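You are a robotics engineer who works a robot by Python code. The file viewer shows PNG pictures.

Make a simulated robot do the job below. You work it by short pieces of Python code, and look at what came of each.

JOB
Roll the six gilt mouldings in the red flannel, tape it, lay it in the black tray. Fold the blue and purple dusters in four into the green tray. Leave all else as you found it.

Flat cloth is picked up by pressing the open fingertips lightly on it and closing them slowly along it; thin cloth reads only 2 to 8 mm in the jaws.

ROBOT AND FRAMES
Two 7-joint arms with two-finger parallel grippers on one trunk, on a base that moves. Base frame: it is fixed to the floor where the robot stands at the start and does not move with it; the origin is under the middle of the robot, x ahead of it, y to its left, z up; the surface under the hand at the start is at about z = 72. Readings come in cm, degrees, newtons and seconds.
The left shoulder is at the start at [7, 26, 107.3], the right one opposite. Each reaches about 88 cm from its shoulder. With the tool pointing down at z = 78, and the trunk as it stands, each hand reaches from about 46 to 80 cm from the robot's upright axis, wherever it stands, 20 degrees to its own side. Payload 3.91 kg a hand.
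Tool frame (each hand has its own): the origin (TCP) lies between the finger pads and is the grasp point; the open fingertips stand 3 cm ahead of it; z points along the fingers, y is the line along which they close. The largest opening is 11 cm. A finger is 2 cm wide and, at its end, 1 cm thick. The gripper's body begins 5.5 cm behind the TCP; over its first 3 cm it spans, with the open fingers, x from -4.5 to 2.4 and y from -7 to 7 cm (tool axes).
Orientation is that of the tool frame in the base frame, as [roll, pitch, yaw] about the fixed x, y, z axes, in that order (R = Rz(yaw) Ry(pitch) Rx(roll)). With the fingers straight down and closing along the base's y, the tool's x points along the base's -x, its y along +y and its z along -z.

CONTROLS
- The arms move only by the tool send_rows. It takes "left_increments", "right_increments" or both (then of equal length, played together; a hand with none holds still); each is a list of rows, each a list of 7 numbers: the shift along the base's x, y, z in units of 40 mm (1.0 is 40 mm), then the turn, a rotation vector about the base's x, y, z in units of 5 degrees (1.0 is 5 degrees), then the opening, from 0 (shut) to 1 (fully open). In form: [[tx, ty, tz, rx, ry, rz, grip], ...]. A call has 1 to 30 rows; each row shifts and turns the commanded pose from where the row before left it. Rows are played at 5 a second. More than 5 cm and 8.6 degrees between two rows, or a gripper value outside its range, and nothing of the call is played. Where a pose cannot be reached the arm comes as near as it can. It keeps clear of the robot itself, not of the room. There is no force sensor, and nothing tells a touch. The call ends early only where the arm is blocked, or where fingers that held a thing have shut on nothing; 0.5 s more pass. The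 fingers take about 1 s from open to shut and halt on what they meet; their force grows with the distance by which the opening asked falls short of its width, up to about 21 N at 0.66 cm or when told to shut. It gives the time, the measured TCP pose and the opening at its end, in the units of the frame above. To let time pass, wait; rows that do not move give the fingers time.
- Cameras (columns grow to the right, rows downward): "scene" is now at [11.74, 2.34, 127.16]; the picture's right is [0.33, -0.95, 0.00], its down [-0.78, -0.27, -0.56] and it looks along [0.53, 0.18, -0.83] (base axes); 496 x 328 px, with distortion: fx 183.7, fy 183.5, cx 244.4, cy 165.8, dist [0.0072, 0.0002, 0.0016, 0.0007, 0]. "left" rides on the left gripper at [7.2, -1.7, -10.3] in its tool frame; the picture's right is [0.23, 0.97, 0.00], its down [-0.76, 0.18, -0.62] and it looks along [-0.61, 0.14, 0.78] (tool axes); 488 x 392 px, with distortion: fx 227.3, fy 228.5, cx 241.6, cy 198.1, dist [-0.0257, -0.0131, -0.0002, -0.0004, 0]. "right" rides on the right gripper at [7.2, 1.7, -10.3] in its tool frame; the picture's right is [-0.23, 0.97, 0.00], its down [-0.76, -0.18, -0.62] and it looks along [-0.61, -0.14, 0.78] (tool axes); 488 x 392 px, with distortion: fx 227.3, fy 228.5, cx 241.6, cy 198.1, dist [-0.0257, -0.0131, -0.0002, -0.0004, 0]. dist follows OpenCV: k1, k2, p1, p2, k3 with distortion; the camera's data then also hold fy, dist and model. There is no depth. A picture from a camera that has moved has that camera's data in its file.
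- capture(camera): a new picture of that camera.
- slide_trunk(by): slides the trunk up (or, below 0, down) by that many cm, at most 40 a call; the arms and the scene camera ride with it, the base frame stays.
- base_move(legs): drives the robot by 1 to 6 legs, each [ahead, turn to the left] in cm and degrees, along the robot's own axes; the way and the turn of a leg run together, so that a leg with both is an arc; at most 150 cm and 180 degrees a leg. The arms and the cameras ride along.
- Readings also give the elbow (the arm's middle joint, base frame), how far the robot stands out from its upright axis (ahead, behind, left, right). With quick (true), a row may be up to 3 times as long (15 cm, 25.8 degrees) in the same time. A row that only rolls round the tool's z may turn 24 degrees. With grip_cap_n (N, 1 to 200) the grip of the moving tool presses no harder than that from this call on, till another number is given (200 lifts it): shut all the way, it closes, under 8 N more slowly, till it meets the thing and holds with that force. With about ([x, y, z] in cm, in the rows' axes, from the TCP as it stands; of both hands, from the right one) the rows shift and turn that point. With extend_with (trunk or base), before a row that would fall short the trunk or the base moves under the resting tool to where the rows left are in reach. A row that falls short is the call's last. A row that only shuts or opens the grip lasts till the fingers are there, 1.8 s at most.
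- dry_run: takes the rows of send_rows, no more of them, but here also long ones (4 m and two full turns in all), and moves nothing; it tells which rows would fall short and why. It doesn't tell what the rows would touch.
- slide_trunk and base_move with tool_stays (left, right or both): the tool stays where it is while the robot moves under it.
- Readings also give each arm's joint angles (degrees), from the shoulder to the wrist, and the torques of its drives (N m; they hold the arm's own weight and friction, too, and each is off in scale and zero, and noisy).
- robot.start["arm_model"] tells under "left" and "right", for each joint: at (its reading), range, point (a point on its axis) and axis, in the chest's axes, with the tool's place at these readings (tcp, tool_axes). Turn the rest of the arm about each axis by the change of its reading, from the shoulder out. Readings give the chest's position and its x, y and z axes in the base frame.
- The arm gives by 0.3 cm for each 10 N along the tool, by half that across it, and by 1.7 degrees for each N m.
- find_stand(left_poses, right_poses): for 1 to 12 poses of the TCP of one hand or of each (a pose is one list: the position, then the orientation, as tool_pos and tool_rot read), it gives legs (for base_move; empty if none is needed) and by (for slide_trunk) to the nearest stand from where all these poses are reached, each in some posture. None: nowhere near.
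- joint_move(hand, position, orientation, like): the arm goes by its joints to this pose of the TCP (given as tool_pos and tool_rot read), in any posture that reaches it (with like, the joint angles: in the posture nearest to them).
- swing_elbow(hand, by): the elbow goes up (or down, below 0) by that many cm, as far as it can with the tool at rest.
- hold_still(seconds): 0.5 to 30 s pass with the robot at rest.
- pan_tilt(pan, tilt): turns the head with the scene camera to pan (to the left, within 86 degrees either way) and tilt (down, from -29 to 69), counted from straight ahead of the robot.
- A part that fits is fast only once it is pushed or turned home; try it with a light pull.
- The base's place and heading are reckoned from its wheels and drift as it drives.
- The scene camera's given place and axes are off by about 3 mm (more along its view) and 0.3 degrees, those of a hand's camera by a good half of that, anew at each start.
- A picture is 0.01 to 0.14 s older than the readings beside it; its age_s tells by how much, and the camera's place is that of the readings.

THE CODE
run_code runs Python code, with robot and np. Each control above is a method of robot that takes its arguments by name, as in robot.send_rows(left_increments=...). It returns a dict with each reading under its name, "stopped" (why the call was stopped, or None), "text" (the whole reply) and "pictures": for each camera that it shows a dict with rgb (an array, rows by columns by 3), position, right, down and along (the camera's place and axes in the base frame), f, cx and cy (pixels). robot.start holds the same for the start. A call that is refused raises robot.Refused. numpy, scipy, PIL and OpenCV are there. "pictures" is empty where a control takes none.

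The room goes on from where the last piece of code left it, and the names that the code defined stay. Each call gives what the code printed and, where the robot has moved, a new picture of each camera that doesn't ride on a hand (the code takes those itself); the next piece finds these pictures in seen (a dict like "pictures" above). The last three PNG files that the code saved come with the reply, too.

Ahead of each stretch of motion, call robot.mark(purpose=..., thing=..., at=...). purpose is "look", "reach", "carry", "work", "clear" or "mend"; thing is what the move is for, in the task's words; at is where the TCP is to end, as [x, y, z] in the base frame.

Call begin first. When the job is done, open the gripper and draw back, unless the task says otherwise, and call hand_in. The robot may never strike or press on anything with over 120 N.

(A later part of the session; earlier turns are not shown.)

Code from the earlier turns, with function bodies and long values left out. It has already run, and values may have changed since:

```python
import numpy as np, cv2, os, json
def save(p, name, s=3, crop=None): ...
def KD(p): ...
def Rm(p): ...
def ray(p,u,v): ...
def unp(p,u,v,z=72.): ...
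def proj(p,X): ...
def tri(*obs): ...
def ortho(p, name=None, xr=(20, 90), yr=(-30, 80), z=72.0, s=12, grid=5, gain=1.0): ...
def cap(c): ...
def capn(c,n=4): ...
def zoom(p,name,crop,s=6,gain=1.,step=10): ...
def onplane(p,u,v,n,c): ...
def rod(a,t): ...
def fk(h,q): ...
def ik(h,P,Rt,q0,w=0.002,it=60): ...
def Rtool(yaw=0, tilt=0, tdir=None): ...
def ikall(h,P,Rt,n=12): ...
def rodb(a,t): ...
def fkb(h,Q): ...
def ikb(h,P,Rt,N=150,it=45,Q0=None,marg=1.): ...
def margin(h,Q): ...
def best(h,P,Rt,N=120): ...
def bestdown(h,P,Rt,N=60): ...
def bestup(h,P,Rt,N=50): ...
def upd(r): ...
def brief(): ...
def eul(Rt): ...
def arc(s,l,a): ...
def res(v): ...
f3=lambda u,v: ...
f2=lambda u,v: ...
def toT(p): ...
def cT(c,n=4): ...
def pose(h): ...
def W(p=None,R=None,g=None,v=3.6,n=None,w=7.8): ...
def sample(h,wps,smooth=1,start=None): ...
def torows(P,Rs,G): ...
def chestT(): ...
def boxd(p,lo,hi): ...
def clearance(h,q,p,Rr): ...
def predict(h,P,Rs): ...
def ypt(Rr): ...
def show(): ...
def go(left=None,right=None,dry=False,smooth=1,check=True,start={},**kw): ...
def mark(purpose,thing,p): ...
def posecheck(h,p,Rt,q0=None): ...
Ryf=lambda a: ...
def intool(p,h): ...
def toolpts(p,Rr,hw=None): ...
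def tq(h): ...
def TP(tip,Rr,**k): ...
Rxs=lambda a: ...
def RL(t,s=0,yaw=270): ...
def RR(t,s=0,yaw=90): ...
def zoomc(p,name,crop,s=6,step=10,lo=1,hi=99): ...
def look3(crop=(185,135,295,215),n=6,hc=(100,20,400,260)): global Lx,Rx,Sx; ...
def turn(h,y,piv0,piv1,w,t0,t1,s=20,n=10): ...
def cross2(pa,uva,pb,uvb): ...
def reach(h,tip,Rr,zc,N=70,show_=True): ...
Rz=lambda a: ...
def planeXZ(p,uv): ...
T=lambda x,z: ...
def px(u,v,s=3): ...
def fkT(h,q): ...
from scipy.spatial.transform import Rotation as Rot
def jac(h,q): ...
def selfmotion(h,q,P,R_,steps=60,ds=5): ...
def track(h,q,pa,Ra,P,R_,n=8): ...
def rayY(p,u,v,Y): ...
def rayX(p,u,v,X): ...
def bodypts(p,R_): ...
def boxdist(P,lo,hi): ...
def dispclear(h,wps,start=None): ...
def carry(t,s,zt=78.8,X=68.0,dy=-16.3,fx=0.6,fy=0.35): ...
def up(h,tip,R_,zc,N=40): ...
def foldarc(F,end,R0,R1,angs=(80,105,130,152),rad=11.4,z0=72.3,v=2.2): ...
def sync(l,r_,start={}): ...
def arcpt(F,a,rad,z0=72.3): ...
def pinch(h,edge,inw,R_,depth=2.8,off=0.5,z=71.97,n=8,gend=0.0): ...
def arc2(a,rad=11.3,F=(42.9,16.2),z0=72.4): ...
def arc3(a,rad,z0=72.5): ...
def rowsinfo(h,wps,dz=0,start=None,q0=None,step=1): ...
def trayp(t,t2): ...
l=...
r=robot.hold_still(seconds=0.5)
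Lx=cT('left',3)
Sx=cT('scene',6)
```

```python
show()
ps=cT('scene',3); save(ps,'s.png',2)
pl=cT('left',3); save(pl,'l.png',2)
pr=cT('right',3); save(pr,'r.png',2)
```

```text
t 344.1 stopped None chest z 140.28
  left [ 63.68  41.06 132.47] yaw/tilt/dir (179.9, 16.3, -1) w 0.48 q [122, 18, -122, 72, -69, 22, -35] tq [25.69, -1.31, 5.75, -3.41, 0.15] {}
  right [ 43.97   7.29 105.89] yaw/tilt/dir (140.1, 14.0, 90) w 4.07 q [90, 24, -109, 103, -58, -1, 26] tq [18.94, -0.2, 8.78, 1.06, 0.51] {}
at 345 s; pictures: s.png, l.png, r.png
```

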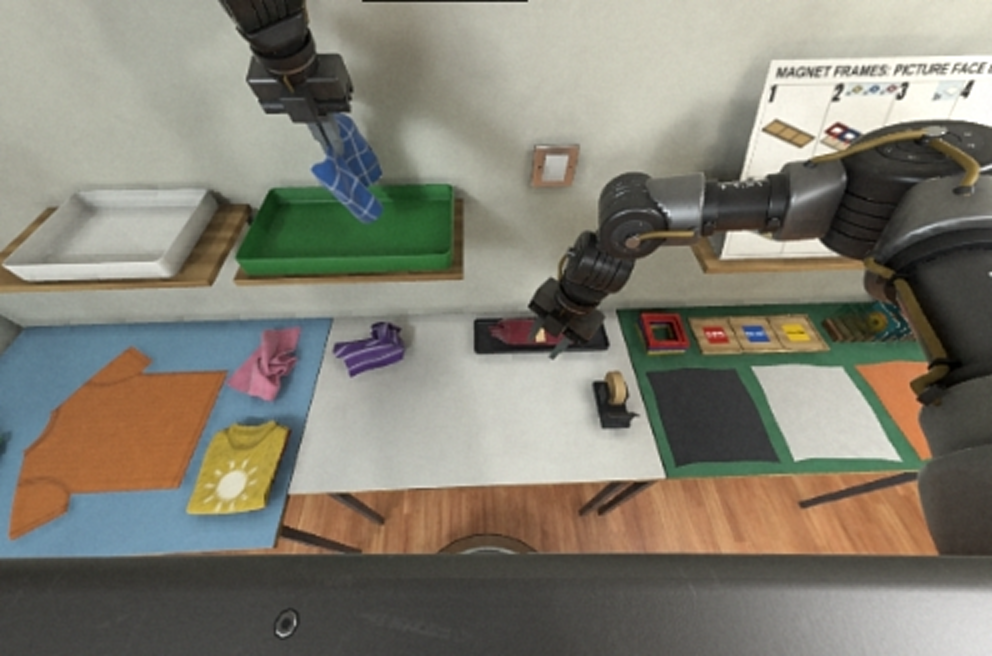

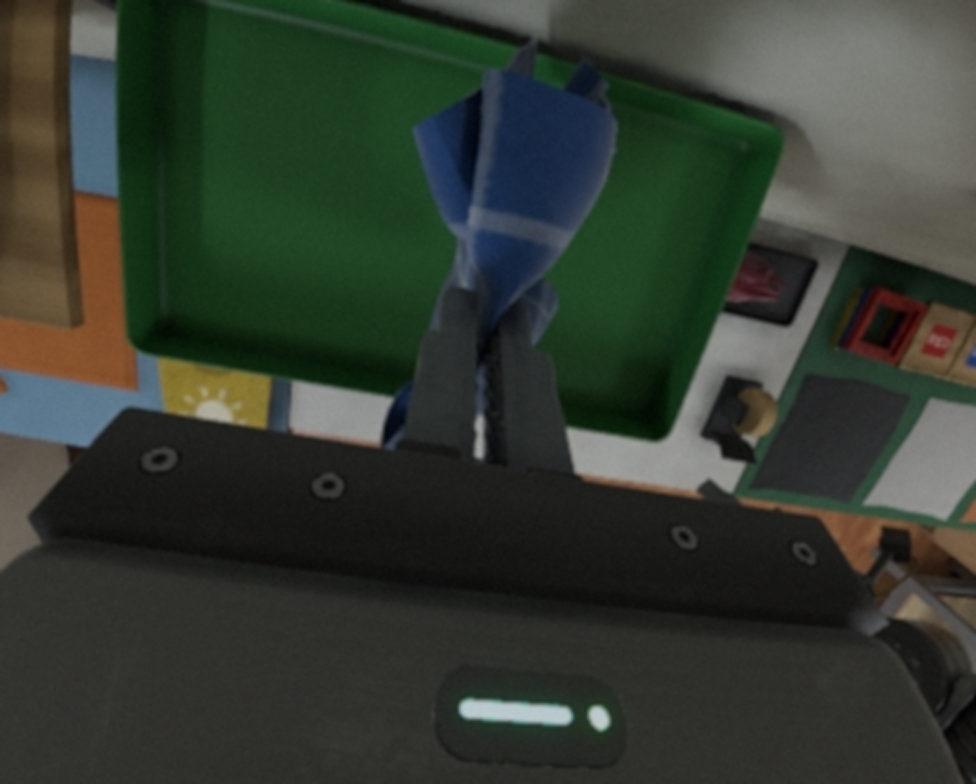

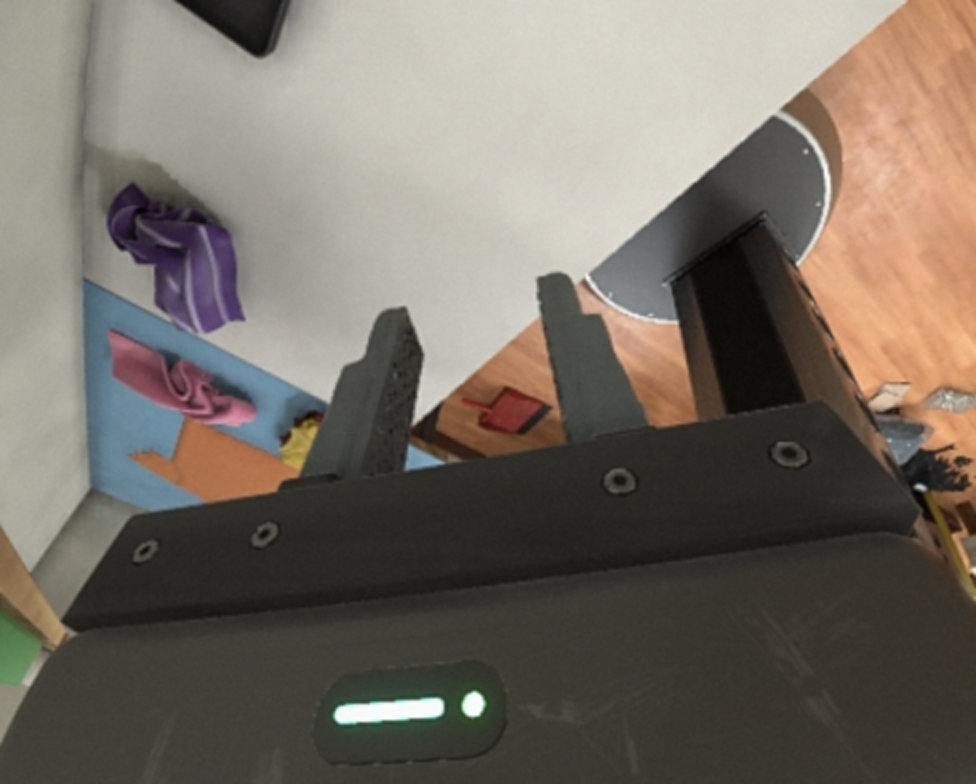

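```python
ps=cT('scene',6)
zoom(ps,'s.png',(110,35,250,150),7,1.2,20)
R1=RL(16,0,yaw=180);R2=RL(12,0,yaw=180)
wp=[TP((64.5,40.5,123.5),R1,v=2.2),TP((64.7,42.5,120.5),R1,v=1.6),TP((65,47,118),R1,v=1.6),TP((65,53,116),R2,v=1.6)]
go(left=wp,dry=True)
```

```text
rows {'left': 14}
 pred left err 0.0 margin 15 {'tray': 5.9, 'wall': 5.0} q [110, 29, -129, 69, -59, 19, -45]
every row is in reach
at 345 s; pictures: scene, s.png
```

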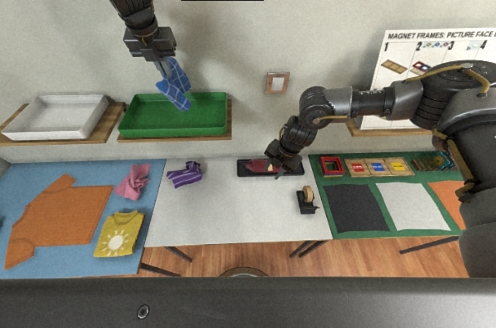

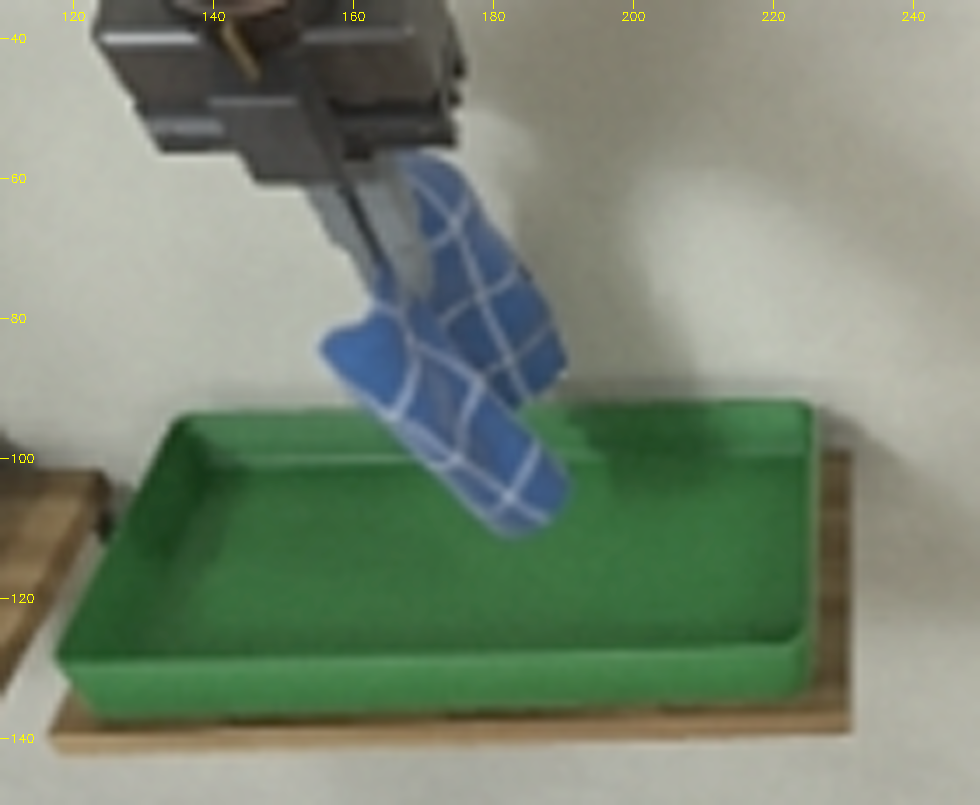

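```python
mark('carry','blue duster into the green tray',(64.3,50,120))
wp=[TP((64.5,41,124),R1,v=2.2),TP((64.7,42.5,121),R1,v=1.6),TP((65,46.5,118.3),R1,v=1.6),TP((65,50,117),R1,v=1.6)]
go(left=wp)
ps=cT('scene',6); zoom(ps,'s.png',(110,35,250,150),7,1.2,20)
pl=cT('left',3); zoom(pl,'l.png',(0,0,488,300),2,1.6,50)
```

```text
t 348.0 stopped None chest z 140.31
  left [ 64.17  49.94 119.87] yaw/tilt/dir (180.1, 15.9, 1) w 0.48 q [110, 29, -124, 75, -61, 11, -41] tq [25.86, -2.44, 6.02, -2.44, 0.21] {}
  right [ 43.96   7.28 105.89] yaw/tilt/dir (140.1, 14.0, 90) w 4.07 q [90, 24, -109, 103, -58, -1, 26] tq [18.76, -0.3, 8.82, 1.14, 0.51] {}
at 348 s; pictures: scene, s.png, l.png
```

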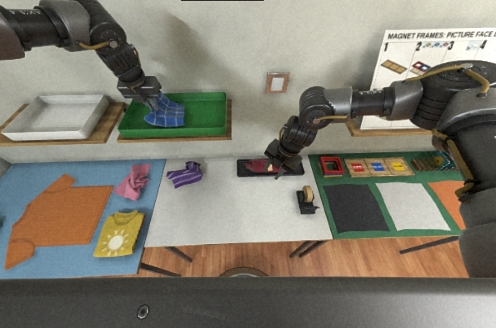

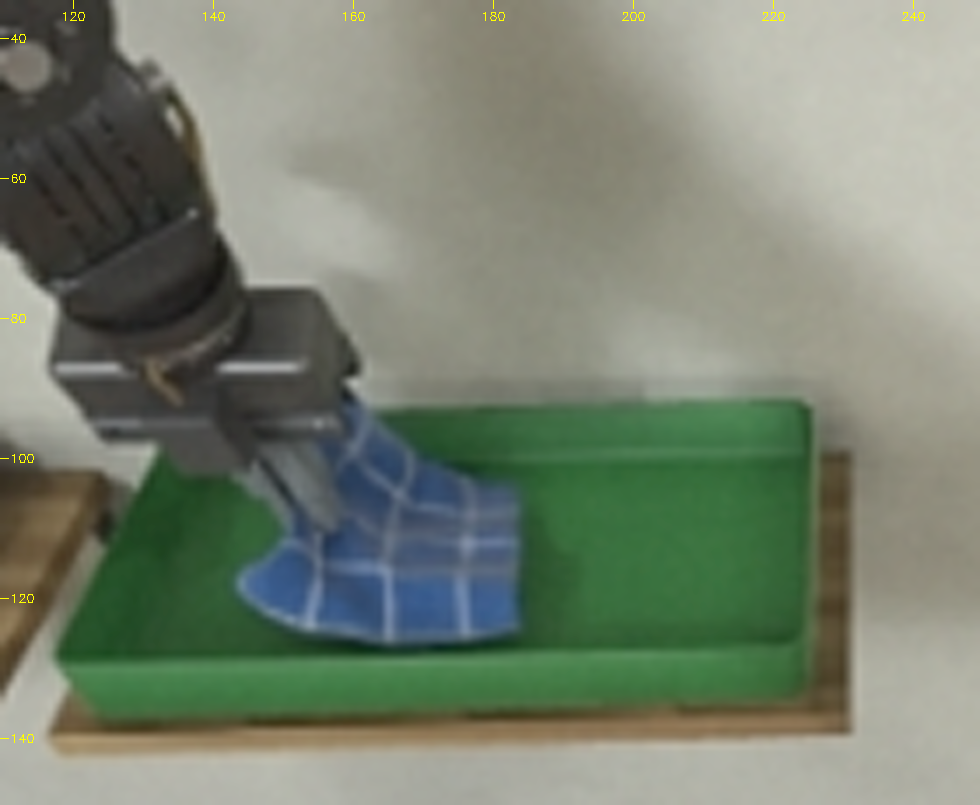

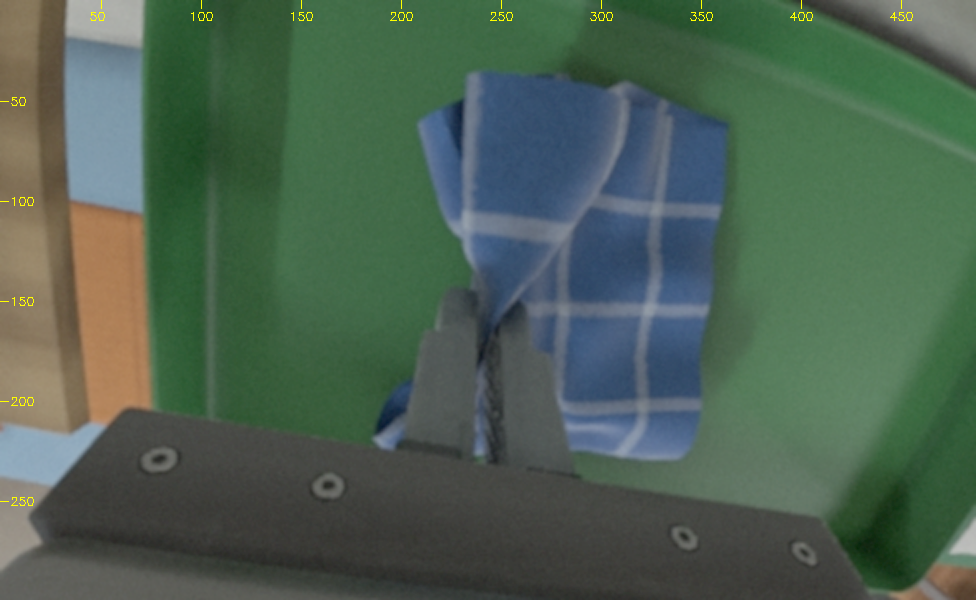

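```python
ortho(pl,'o.png',xr=(52,80),yr=(30,66),z=113,s=26,grid=2,gain=1.6)
for (a,b) in [(362,62),(342,229)]: print(unp(pl,a,b,112.6))
for (a,b) in [(183.6,104),(183.6,124.5),(143.5,117)]: print(unp(ps,a,b,112.8))
print(tri((pl,187,219),(ps,143.5,117.3)))
```

```text
[ 73.53  42.1  112.6 ]
[ 59.44  37.95 112.6 ]
[ 72.84  42.24 112.8 ]
[ 60.45  40.34 112.8 ]
[ 65.27  56.53 112.8 ]
(array([ 59.99,  53.  , 117.01]), [0.18, 0.18])
at 348 s; pictures: o.png
```

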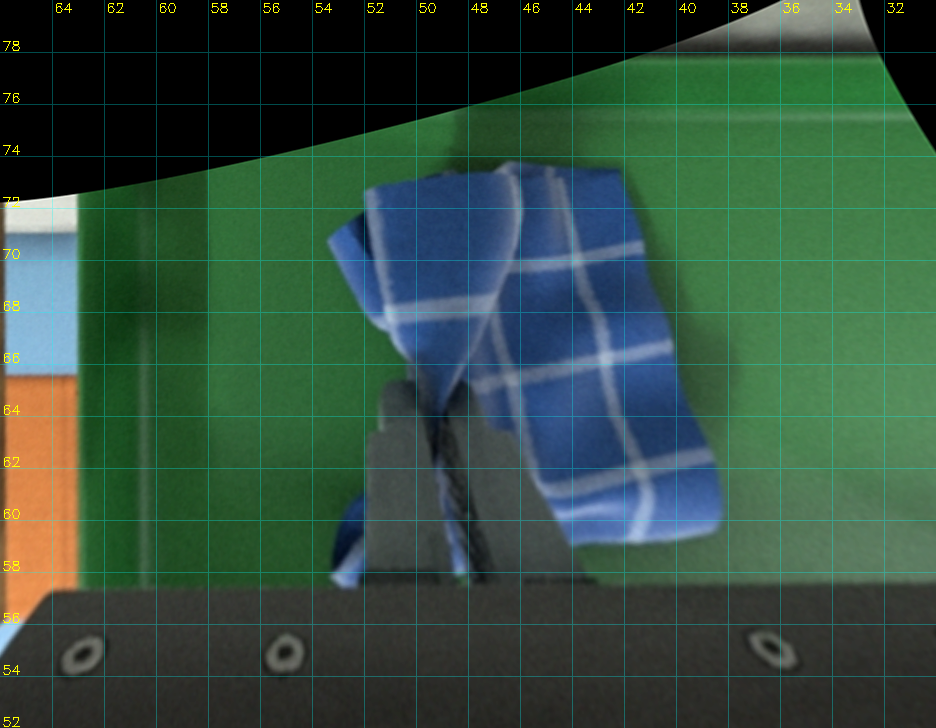

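```python
R3=RL(12,0,yaw=170)
mark('carry','blue duster into the green tray',(63.8,54,118.3))
go(left=[TP((64.4,53.6,115.4),R3,v=1.2,w=4)])
mark('clear','blue duster',(62,56,127))
go(left=[TP((64.6,55.2,115.4),R3,g=3.6,n=5),TP((64.6,56.2,118),R3,g=4,v=1.2),TP((63.5,55.5,125),R3,g=4,v=2.5)])
ps=cT('scene',6); zoom(ps,'s.png',(110,35,250,150),7,1.2,20)
pl=cT('left',3); zoom(pl,'l.png',(0,0,488,300),2,1.6,50)
ortho(pl,'o.png',xr=(52,80),yr=(30,66),z=113,s=26,grid=2,gain=1.6)
```

```text
t 349.5 stopped None chest z 140.37
  left [ 63.78  53.68 118.36] yaw/tilt/dir (170.2, 11.9, -1) w 0.48 q [108, 31, -124, 70, -63, 15, -58] tq [26.56, -3.19, 5.56, -2.35, 0.2] {}
  right [ 43.96   7.3  105.89] yaw/tilt/dir (140.1, 14.0, 90) w 4.07 q [90, 24, -109, 103, -58, -1, 26] tq [19.16, -0.44, 8.9, 1.14, 0.46] {}
t 352.3 stopped None chest z 140.37
  left [ 62.86  55.46 127.88] yaw/tilt/dir (169.6, 12.0, 0) w 3.89 q [118, 32, -124, 68, -71, 22, -62] tq [24.48, -4.95, 5.93, -2.57, 0.27] {}
  right [ 43.96   7.3  105.9 ] yaw/tilt/dir (140.1, 14.0, 90) w 4.07 q [90, 24, -109, 103, -58, -1, 26] tq [19.37, -0.03, 8.59, 1.2, 0.51] {}
at 352 s; pictures: scene, s.png, l.png, o.png
```

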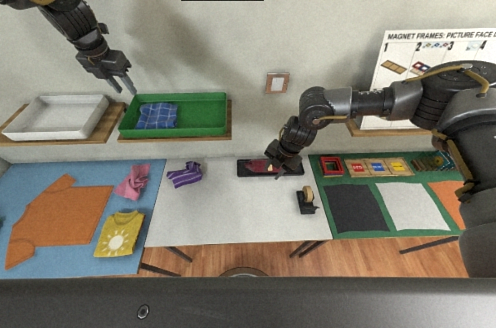

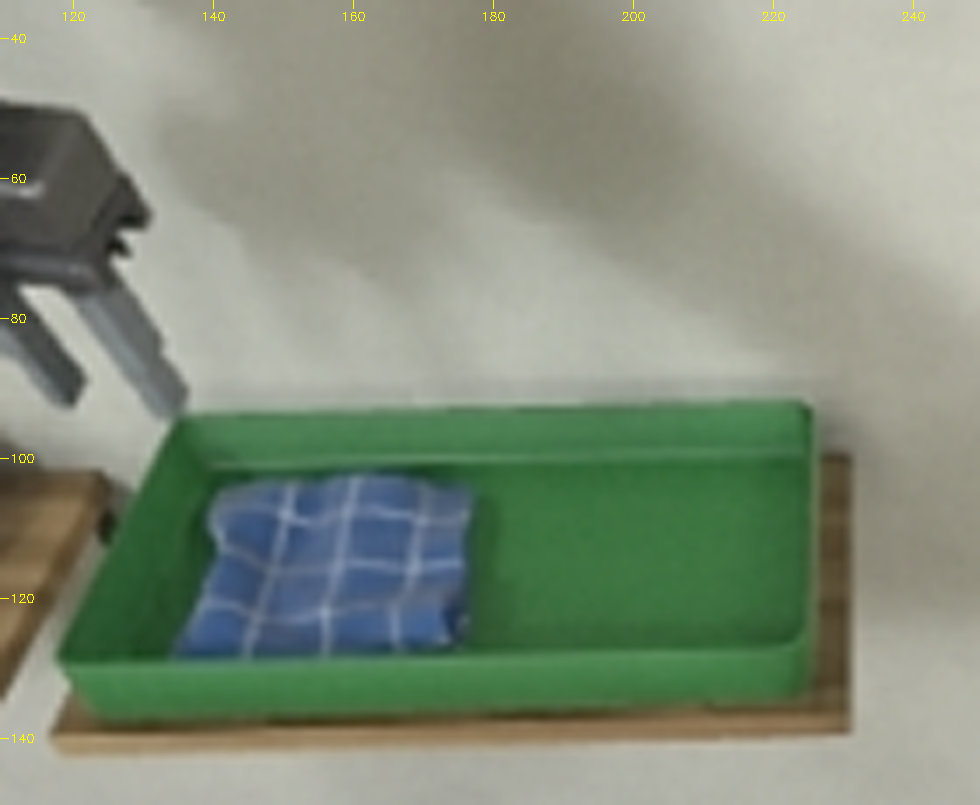

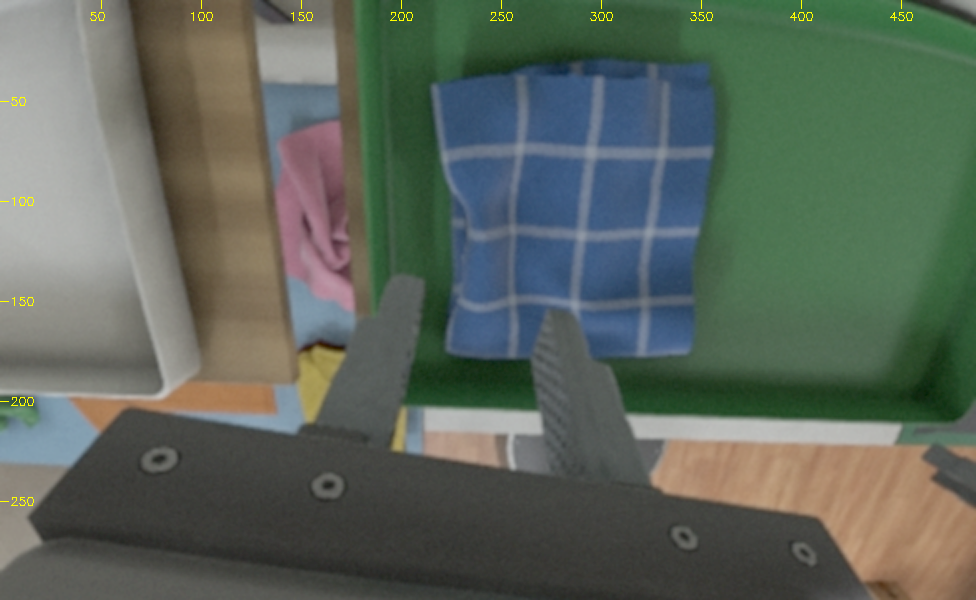

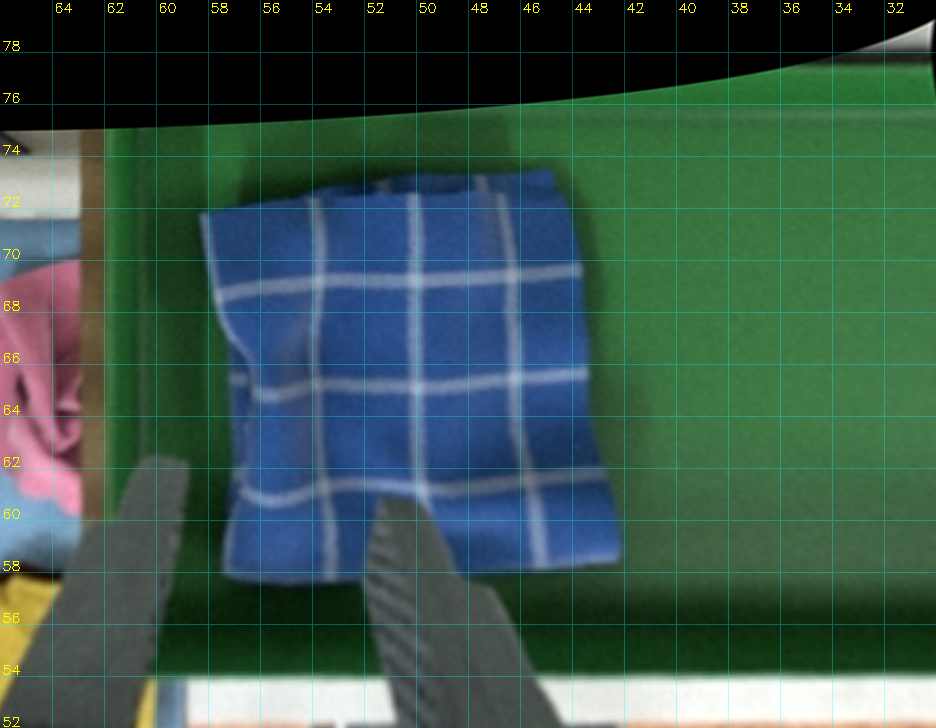

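```python
ps=cT('scene',12); zoom(ps,'s.png',(128,95,188,135),16,1.3,5)
pl=cT('left',6); zoom(pl,'l.png',(200,20,370,190),6,1.7,10)
```

```text
at 352 s; pictures: s.png, l.png
```

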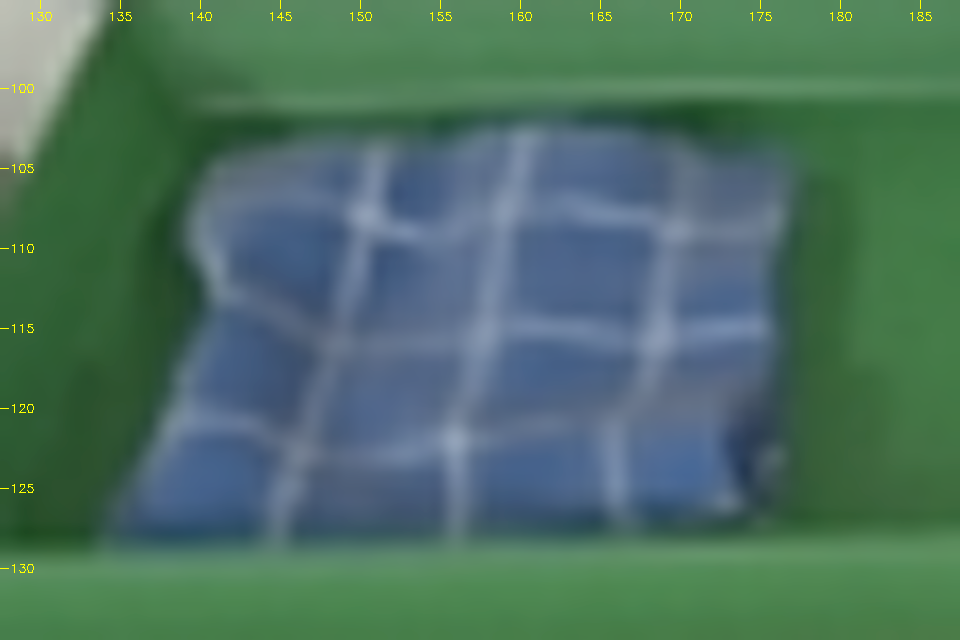

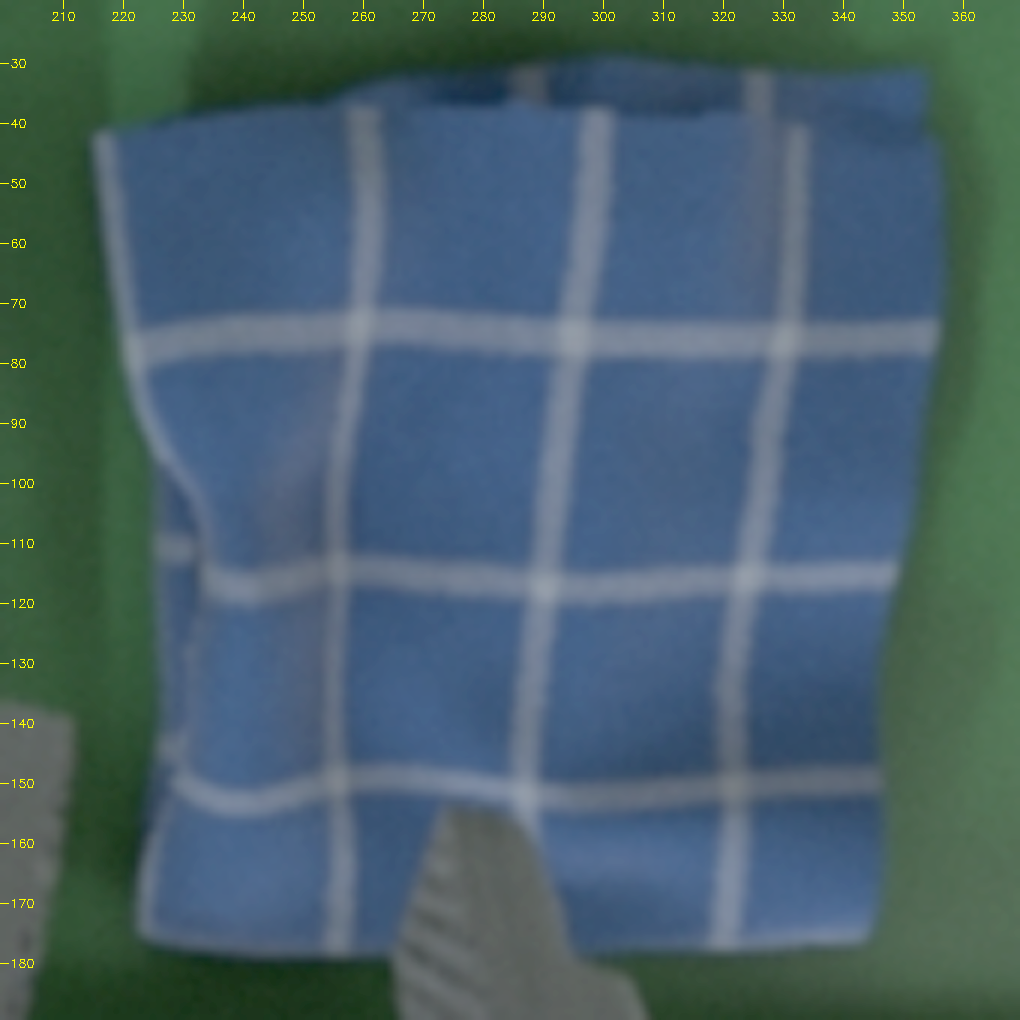

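```python
pairs=[((259.5,74),(150.3,108)),((295,75.5),(159.1,107.8)),((330,76),(169.2,108.8)),((355,76),(176,108.8)),((222,78),(140,107.5)),
((256,114),(148.5,116)),((290,116.5),(157.7,115.3)),((324,115.5),(168.4,115.7)),((348,115),(175.5,115)),((234,116),(141.5,113)),
((255.5,149.5),(146.2,123)),((287,152),(156,122)),((322,150.5),(165.8,121)),((346,149.5),(173,120)),((230,150),(139,120.5)),
((259.5,37.5),(151,104)),((298.5,38),(160.3,102.6)),((332,40),(170.5,104.5)),((216,42),(141,104.5)),((354,31.5),(176.8,104.2))]
for a,b in pairs:
    X,e=tri((pl,*a),(ps,*b)); print(X.round(1),e)
```

```text
[ 69.   54.1 114.3] [0.27, 0.27]
[ 69.   50.6 114.3] [0.32, 0.32]
[ 69.2  46.9 113.7] [0.36, 0.36]
[ 69.3  44.3 113.6] [0.39, 0.39]
[ 68.5  57.7 114.9] [0.21, 0.21]
[ 65.1  54.1 113.5] [0.28, 0.28]
[ 65.1  50.4 113.8] [0.31, 0.31]
[ 65.3  46.6 113.4] [0.31, 0.31]
[ 65.6  43.9 113.4] [0.28, 0.28]
[ 65.1  56.3 114.9] [0.08, 0.08]
[ 61.2  53.9 113.5] [0.32, 0.32]
[ 61.2  50.2 113.8] [0.26, 0.26]
[ 61.6  46.4 114.1] [0.45, 0.45]
[ 61.9  43.8 114.3] [0.46, 0.46]
[ 61.5  56.5 114.4] [0.02, 0.02]
[ 71.9  54.5 114.1] [0.46, 0.46]
[ 72.1  50.8 114.5] [0.33, 0.33]
[ 72.3  47.2 113.3] [0.31, 0.31]
[ 71.4  58.4 114.2] [0.3, 0.3]
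[ 73.3  45.  112.8] [0.34, 0.34]
at 352 s; pictures: none, as the robot has not moved
```

```python
Ra=RL(18,0,yaw=246); Rb=RL(14,0,yaw=246)
wp=[TP((54,54,125),RL(15,0,yaw=200),g=3.6),TP((44,53,121),Ra,g=3.6)]
rowsinfo('left',wp,step=2)
go(left=wp,dry=True)
q0=None
st=((np.array([44,53,104.])-3*Ra[:,2]),Ra)
for t in (0,8,14,20):
    Rb=RL(t,0,yaw=246)
    print('tilt',t)
    rowsinfo('left',[TP((50,54.5,84),Rb),TP((56.2,54,72),Rb)],dz=-17,start=st,step=3)
```

```text
0 [ 63.5  55.5 124.9] [ 118   32 -124   68  -71   21  -63] 0.0 {'wall': np.float64(6.0)}
2 [ 58.7  54.7 125. ] [ 120   40 -117   86  -74   13  -38] 0.0 {}
4 [ 54.2  54.  124.8] [ 121   46 -113  101  -77    8  -14] 0.0 {}
6 [ 50.7  53.7 123.7] [ 120   50 -111  112  -77    5    8] 0.0 {}
8 [ 47.3  53.3 122.3] [ 120   53 -110  121  -78    1   29] 0.0 {}
10 [ 44.  53. 121.] [ 120   55 -110  130  -78   -2   52] 0.0 {}
rows {'left': 10}
 pred left err 0.0 margin 5 {'wall': 6.0} q [120, 55, -110, 130, -78, -2, 52]
every row is in reach
tilt 0
0 [ 44.  53. 104.] [ 119   56 -109  130  -79   -2   52] 0.0 {}
3 [47.  53.8 94. ] [ 105   51 -114  114  -71   -4   39] 0.0 {'shelfL': np.float64(1.9), 'tray': np.float64(3.4)}
6 [50.1 54.4 84.1] [  93   43 -118   91  -64    1   26] 0.0 {'shelfL': np.float64(-1.3), 'tray': np.float64(0.2)}
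9 [54.6 54.1 75. ] [  82   33 -120   67  -56    6   17] 0.0 {'shelfL': np.float64(-0.3), 'tray': np.float64(2.0)}
tilt 8
0 [ 44.  53. 104.] [ 119   56 -109  130  -79   -2   52] 0.0 {}
3 [47.  53.8 94. ] [ 105   53 -114  117  -70   -9   40] 0.0 {'shelfL': np.float64(3.2), 'tray': np.float64(4.6)}
6 [50.1 54.4 84.1] [  93   47 -117   99  -60   -9   29] 0.0 {'shelfL': np.float64(1.6), 'tray': np.float64(3.1)}
9 [54.6 54.1 75. ] [  82   38 -118   78  -50   -5   19] 0.0 {'shelfL': np.float64(1.1), 'tray': np.float64(3.3)}
tilt 14
0 [ 44.  53. 104.] [ 119   56 -109  130  -79   -2   52] 0.0 {}
3 [47.  53.8 94. ] [ 105   54 -114  120  -69  -13   41] 0.0 {'shelfL': np.float64(3.9), 'tray': np.float64(5.5)}
6 [50.1 54.4 84.1] [  92   50 -116  104  -57  -16   30] 0.0 {'shelfL': np.float64(3.8), 'tray': np.float64(5.2)}
9 [54.6 54.1 75. ] [  81   41 -118   84  -46  -13   20] 0.0 {'shelfL': np.float64(2.7), 'tray': np.float64(5.0)}
tilt 20
0 [ 44.  53. 104.] [ 119   56 -109  130  -79   -2   52] 0.0 {}
3 [47.  53.8 94. ] [ 104   55 -114  122  -68  -17   42] 0.0 {'shelfL': np.float64(4.3)}
6 [50.1 54.4 84.1] [  91   52 -116  109  -54  -24   29] 0.0 {'shelfL': np.float64(5.8)}
9 [54.6 54.1 75. ] [  79   44 -117   89  -41  -21   19] 0.0 {'shelfL': np.float64(4.9)}
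at 352 s; pictures: scene
```

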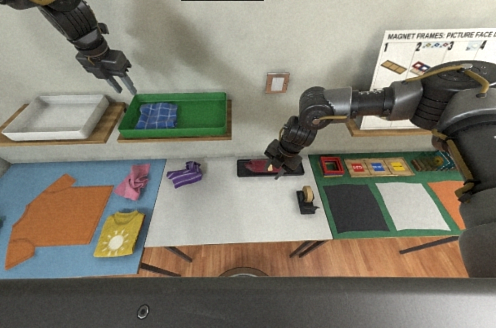

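```python
def Rlean(yaw,lam):
    # upright tool with yaw, then leaned about its own closing axis (fingers point toward tool +x for lam>0)
    R0=Rtool(yaw); ax=R0[:,1]
    Rr=Rot.from_rotvec(ax*np.radians(lam)).as_matrix()@R0
    if (Rr[:,2]@R0[:,0])*lam<0: Rr=Rot.from_rotvec(-ax*np.radians(lam)).as_matrix()@R0
    return Rr
Rp=Rlean(222,24); print(Rp.round(2))
Ra=RL(18,0,yaw=215)
st=((np.array([45,53,105.])-3*Ra[:,2]),Ra)
rowsinfo('left',[TP((50.5,53,84),Rp),TP((56,53.7,72),Rp)],dz=-17,start=st,step=2)
mark('reach','purple duster',(49,52,87))
go(left=[TP((45,53,122),Ra,g=3.6)])
r=upd(robot.slide_trunk(by=-17)); show()
```

```text
[[ 0.68  0.67  0.3 ]
 [ 0.61 -0.74  0.27]
 [ 0.41  0.   -0.91]]
0 [ 45.  53. 105.] [ 122   54 -112  128  -78    0   19] 0.0 {'tray': np.float64(4.7)}
2 [46.6 53.  99. ] [ 113   50 -115  125  -75  -11   22] 0.0 {'shelfL': np.float64(2.0), 'tray': np.float64(2.8)}
4 [48.2 53.  93. ] [ 105   44 -119  119  -73  -19   24] 0.0 {'shelfL': np.float64(1.4), 'tray': np.float64(2.8)}
6 [49.7 53.  87. ] [  97   38 -121  111  -71  -25   25] 0.0 {'shelfL': np.float64(4.2), 'tray': np.float64(6.0)}
8 [51.9 53.2 81. ] [  90   34 -123   99  -65  -28   20] 0.0 {'shelfL': np.float64(2.2), 'tray': np.float64(4.1)}
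10 [54.6 53.5 75. ] [  83   31 -124   86  -56  -27   11] 0.0 {'shelfL': np.float64(3.7), 'tray': np.float64(5.9)}
t 354.0 stopped None chest z 140.2
  left [ 44.01  52.99 124.9 ] yaw/tilt/dir (215.3, 17.8, 0) w 3.59 q [128, 53, -120, 128, -72, 1, 20] tq [16.81, -6.43, 6.38, -1.72, -0.06] {}
  right [ 43.95   7.28 105.91] yaw/tilt/dir (140.1, 14.0, 90) w 4.07 q [90, 24, -109, 104, -58, -1, 26] tq [18.8, 0.25, 8.72, 0.96, 0.53] {}
t 356.6 stopped None chest z 123.35
  left [ 44.06  53.   108.  ] yaw/tilt/dir (215.2, 17.7, 0) w 3.59 q [127, 53, -120, 128, -72, 1, 19] tq [15.57, -7.68, 6.71, -1.9, 0.1] {'tray': 4.7}
  right [43.91  7.3  88.99] yaw/tilt/dir (140.1, 14.0, 90) w 4.07 q [90, 24, -109, 104, -58, -1, 26] tq [18.43, -0.64, 8.28, 0.95, 0.63] {}
at 357 s; pictures: scene
```

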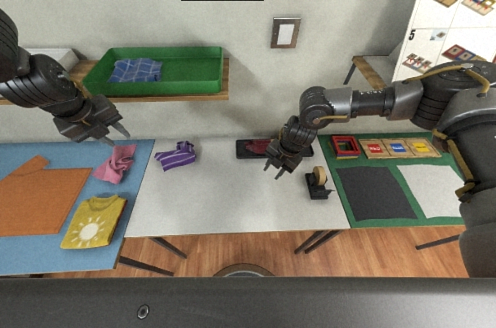

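```python
Rh=RL(22,-8,yaw=220)
wp=[TP((44.5,53,93),Rh,g=3.6),TP((50,53.5,81),Rh,g=3.6,v=3)]
rowsinfo('left',wp,step=1)
go(left=wp,dry=True)
```

```text
0 [ 45.   53.  105.1] [ 127   53 -120  128  -72    1   19] 0.0 {'tray': np.float64(4.7)}
1 [ 44.9  53.  102.1] [ 123   51 -122  130  -71   -6   23] 0.0 {'shelfL': np.float64(5.6), 'tray': np.float64(4.7)}
2 [44.7 53.  99.1] [ 119   50 -123  131  -70  -13   27] 0.0 {'shelfL': np.float64(4.1), 'tray': np.float64(5.2)}
3 [44.6 53.  96. ] [ 115   47 -125  131  -70  -20   31] 0.0 {'shelfL': np.float64(4.2), 'tray': np.float64(5.7)}
4 [44.8 53.  93.2] [ 110   45 -127  129  -69  -25   33] 0.0 {'shelfL': np.float64(4.8)}
5 [45.6 53.1 90.6] [ 106   45 -127  126  -66  -28   31] 0.0 {'shelfL': np.float64(5.3)}
6 [46.7 53.2 88.2] [ 102   44 -127  122  -63  -30   27] 0.0 {'shelfL': np.float64(5.0)}
7 [47.8 53.3 85.8] [  99   44 -127  117  -60  -31   23] 0.0 {}
8 [48.9 53.4 83.4] [  95   43 -127  113  -56  -32   19] 0.0 {}
9 [50.  53.5 81. ] [  92   42 -128  108  -53  -32   16] 0.0 {'shelfL': np.float64(5.7)}
rows {'left': 9}
 pred left err 0.0 margin 11 {'shelfL': 4.1, 'tray': 4.7} q [92, 42, -128, 108, -53, -32, 16]
every row is in reach
at 357 s; pictures: scene
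```

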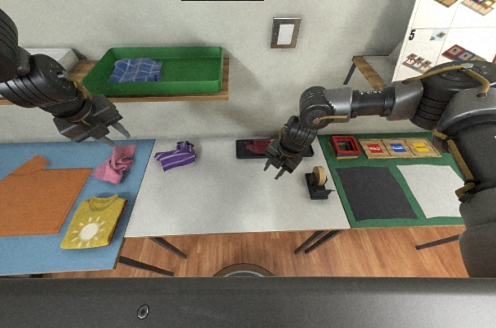

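```python
mark('reach','purple duster',(49,53,84))
go(left=wp)
pl=cT('left',4); zoom(pl,'l.png',(100,0,400,240),3,1.5,20)
pr=cT('right',4); zoom(pr,'r.png',(0,80,260,280),4,1.3,20)
ortho(pl,'o.png',xr=(48,76),yr=(36,66),z=73,s=30,grid=2,gain=1.5)
```

```text
t 359.1 stopped None chest z 123.17
  left [48.83 53.1  83.72] yaw/tilt/dir (221.5, 23.7, 21) w 3.59 q [90, 43, -123, 108, -56, -34, 14] tq [20.9, -0.01, 6.27, 0.55, 0.08] {}
  right [43.9   7.29 88.94] yaw/tilt/dir (140.1, 14.0, 90) w 4.07 q [90, 24, -109, 104, -58, -1, 26] tq [18.43, -0.4, 8.77, 0.88, 0.54] {}
at 359 s; pictures: scene, l.png, r.png, o.png
```

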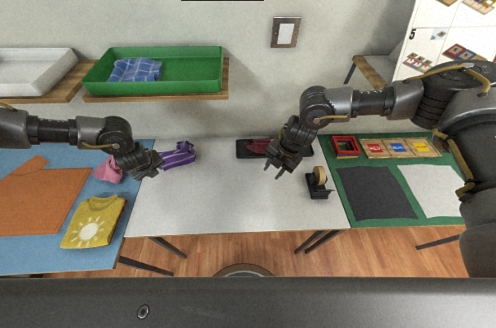

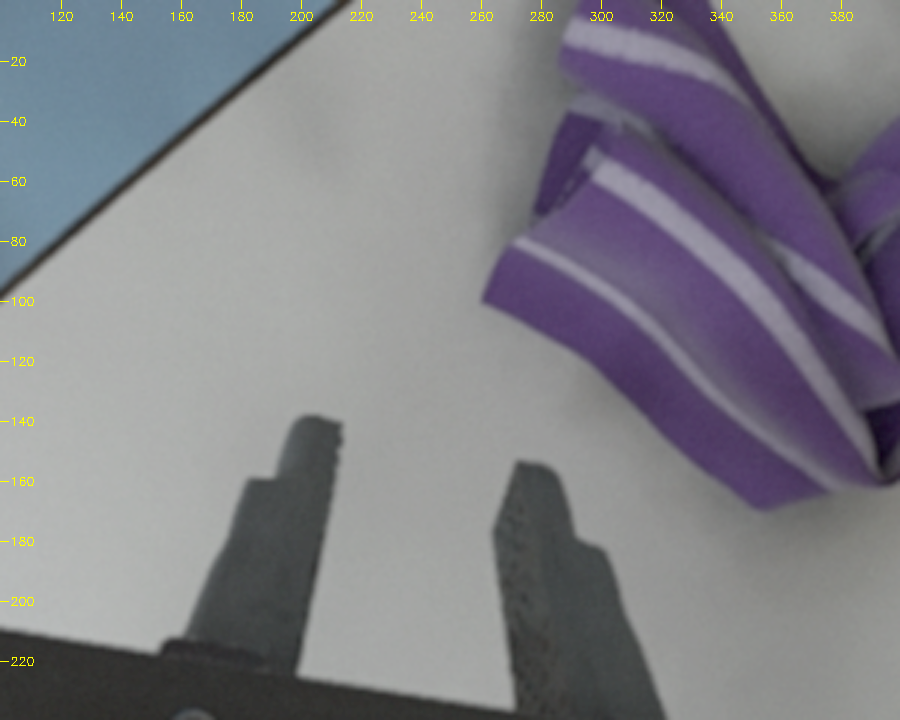

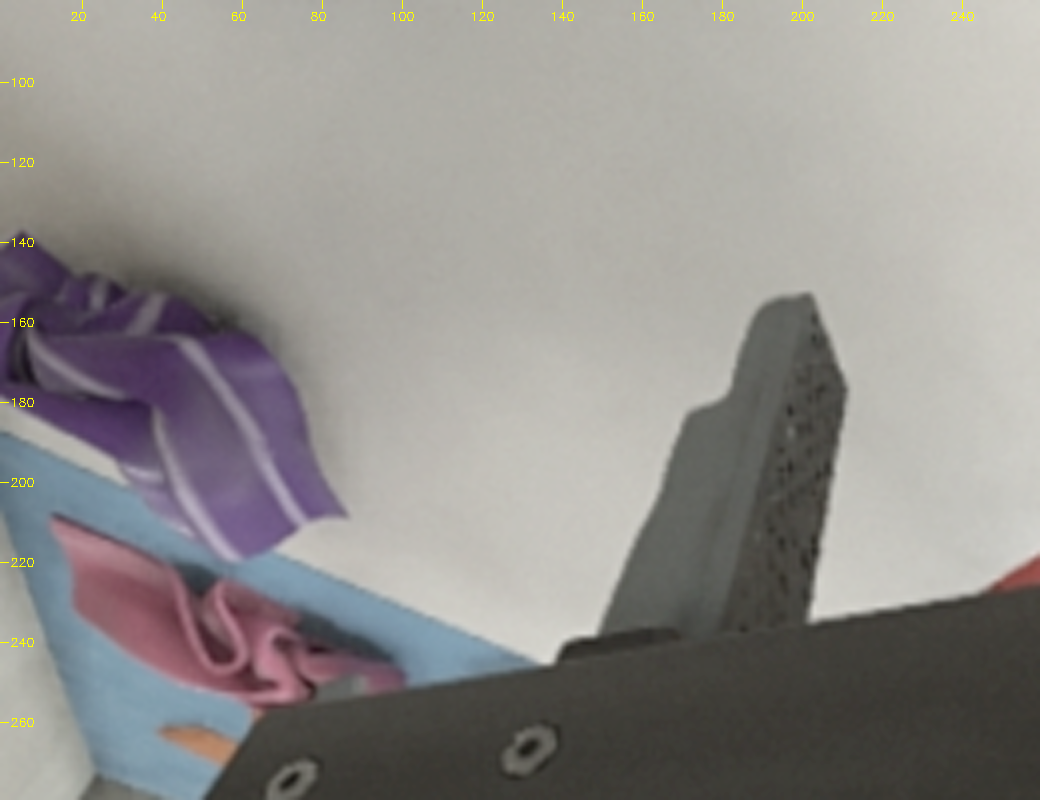

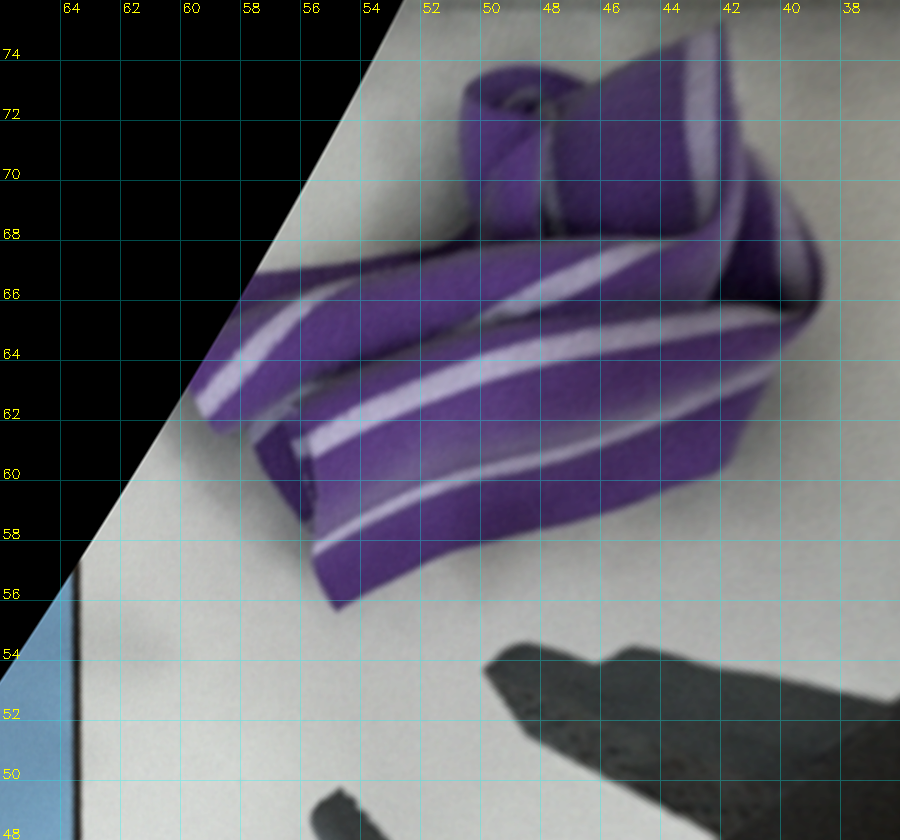

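```python
for a,b in [((260,100),(86.5,208.5)),((271,80),(75,209.5)),((297,52),(58,219)),((351,170),(63,163))]:
    X,e=tri((pl,*a),(pr,*b)); print(X.round(2),e)
for a in [(280,110),(298,121),(315,140)]: print(unp(pl,*a,72.5).round(1))
```

```text
[56.14 54.65 71.96] [0.17, 0.17]
[57.95 55.53 72.83] [0.29, 0.29]
[59.7  56.22 76.04] [0.22, 0.22]
[61.32 41.18 72.01] [0.57, 0.57]
[56.9 52.7 72.5]
[58.  50.6 72.5]
[58.5 47.7 72.5]
at 359 s; pictures: none, as the robot has not moved
```

```python
Rp=Rlean(222,18)
inw=np.array([np.cos(np.radians(-48)),np.sin(np.radians(-48))]); side=np.array([np.cos(np.radians(42)),np.sin(np.radians(42))])
edge=np.array([55.9,54.7])+0.45*side
c=np.r_[edge+inw*1.2,73.1]
rowsinfo('left',[TP(c+[-1.2,-1,3],Rp),TP(c,Rp),TP(c-[0,0,1],Rp)])
mark('reach','purple duster',c+[0,0,2])
go(left=[TP(c+[-1.2,-1,3],Rp,g=3.6,v=2.6)],check=False)
c1=pinch('left',edge,inw,Rp,depth=3.0,off=0.6,z=72.22)
pl=cT('left',4); zoom(pl,'l.png',(100,0,400,240),3,1.5,20)
pr=cT('right',4); zoom(pr,'r.png',(0,120,160,280),6,1.3,20)
```

```text
0 [50.  53.5 81. ] [  90   43 -123  108  -55  -34   14] 0.0 {'shelfL': np.float64(5.8)}
1 [51.9 53.4 79.3] [  88   39 -123  100  -55  -28   12] 0.0 {'shelfL': np.float64(3.4), 'tray': np.float64(5.4)}
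2 [53.9 53.2 77.7] [  87   35 -123   91  -56  -23    9] 0.0 {'shelfL': np.float64(1.6), 'tray': np.float64(3.8)}
3 [55.6 53.4 75.8] [  84   32 -123   82  -55  -18    6] 0.0 {'shelfL': np.float64(1.4), 'tray': np.float64(3.7)}
4 [56.7 53.9 73.6] [  82   30 -124   75  -52  -16    3] 0.0 {'shelfL': np.float64(2.7), 'tray': np.float64(4.9)}
5 [57.  54.1 72.1] [  80   29 -124   72  -51  -15    1] 0.0 {'shelfL': np.float64(3.5), 'tray': np.float64(5.7)}
t 361.6 stopped None chest z 123.23
  left [56.33 53.53 75.33] yaw/tilt/dir (222.1, 18.3, 41) w 3.55 q [80, 29, -124, 73, -51, -16, 1] tq [21.06, 0.75, 4.35, -0.48, 0.06] {'shelfL': 3.3}
  right [43.86  7.27 88.97] yaw/tilt/dir (140.1, 14.0, 90) w 4.07 q [90, 24, -109, 104, -58, -1, 26] tq [18.23, -0.64, 8.38, 0.85, 0.6] {}
give [-0.02  0.04  0.26]
t 363.9 stopped None chest z 123.21
  left [57.47 52.34 75.34] yaw/tilt/dir (221.9, 18.2, 42) w 0.18 q [80, 26, -124, 69, -52, -14, 1] tq [21.87, -0.23, 4.1, -0.27, 0.03] {'shelfL': 2.7, 'tray': 4.9}
  right [43.89  7.29 88.94] yaw/tilt/dir (140.1, 14.0, 90) w 4.07 q [90, 24, -109, 104, -58, -1, 26] tq [18.87, -0.09, 8.62, 1.42, 0.5] {}
at 364 s; pictures: scene, l.png, r.png
```

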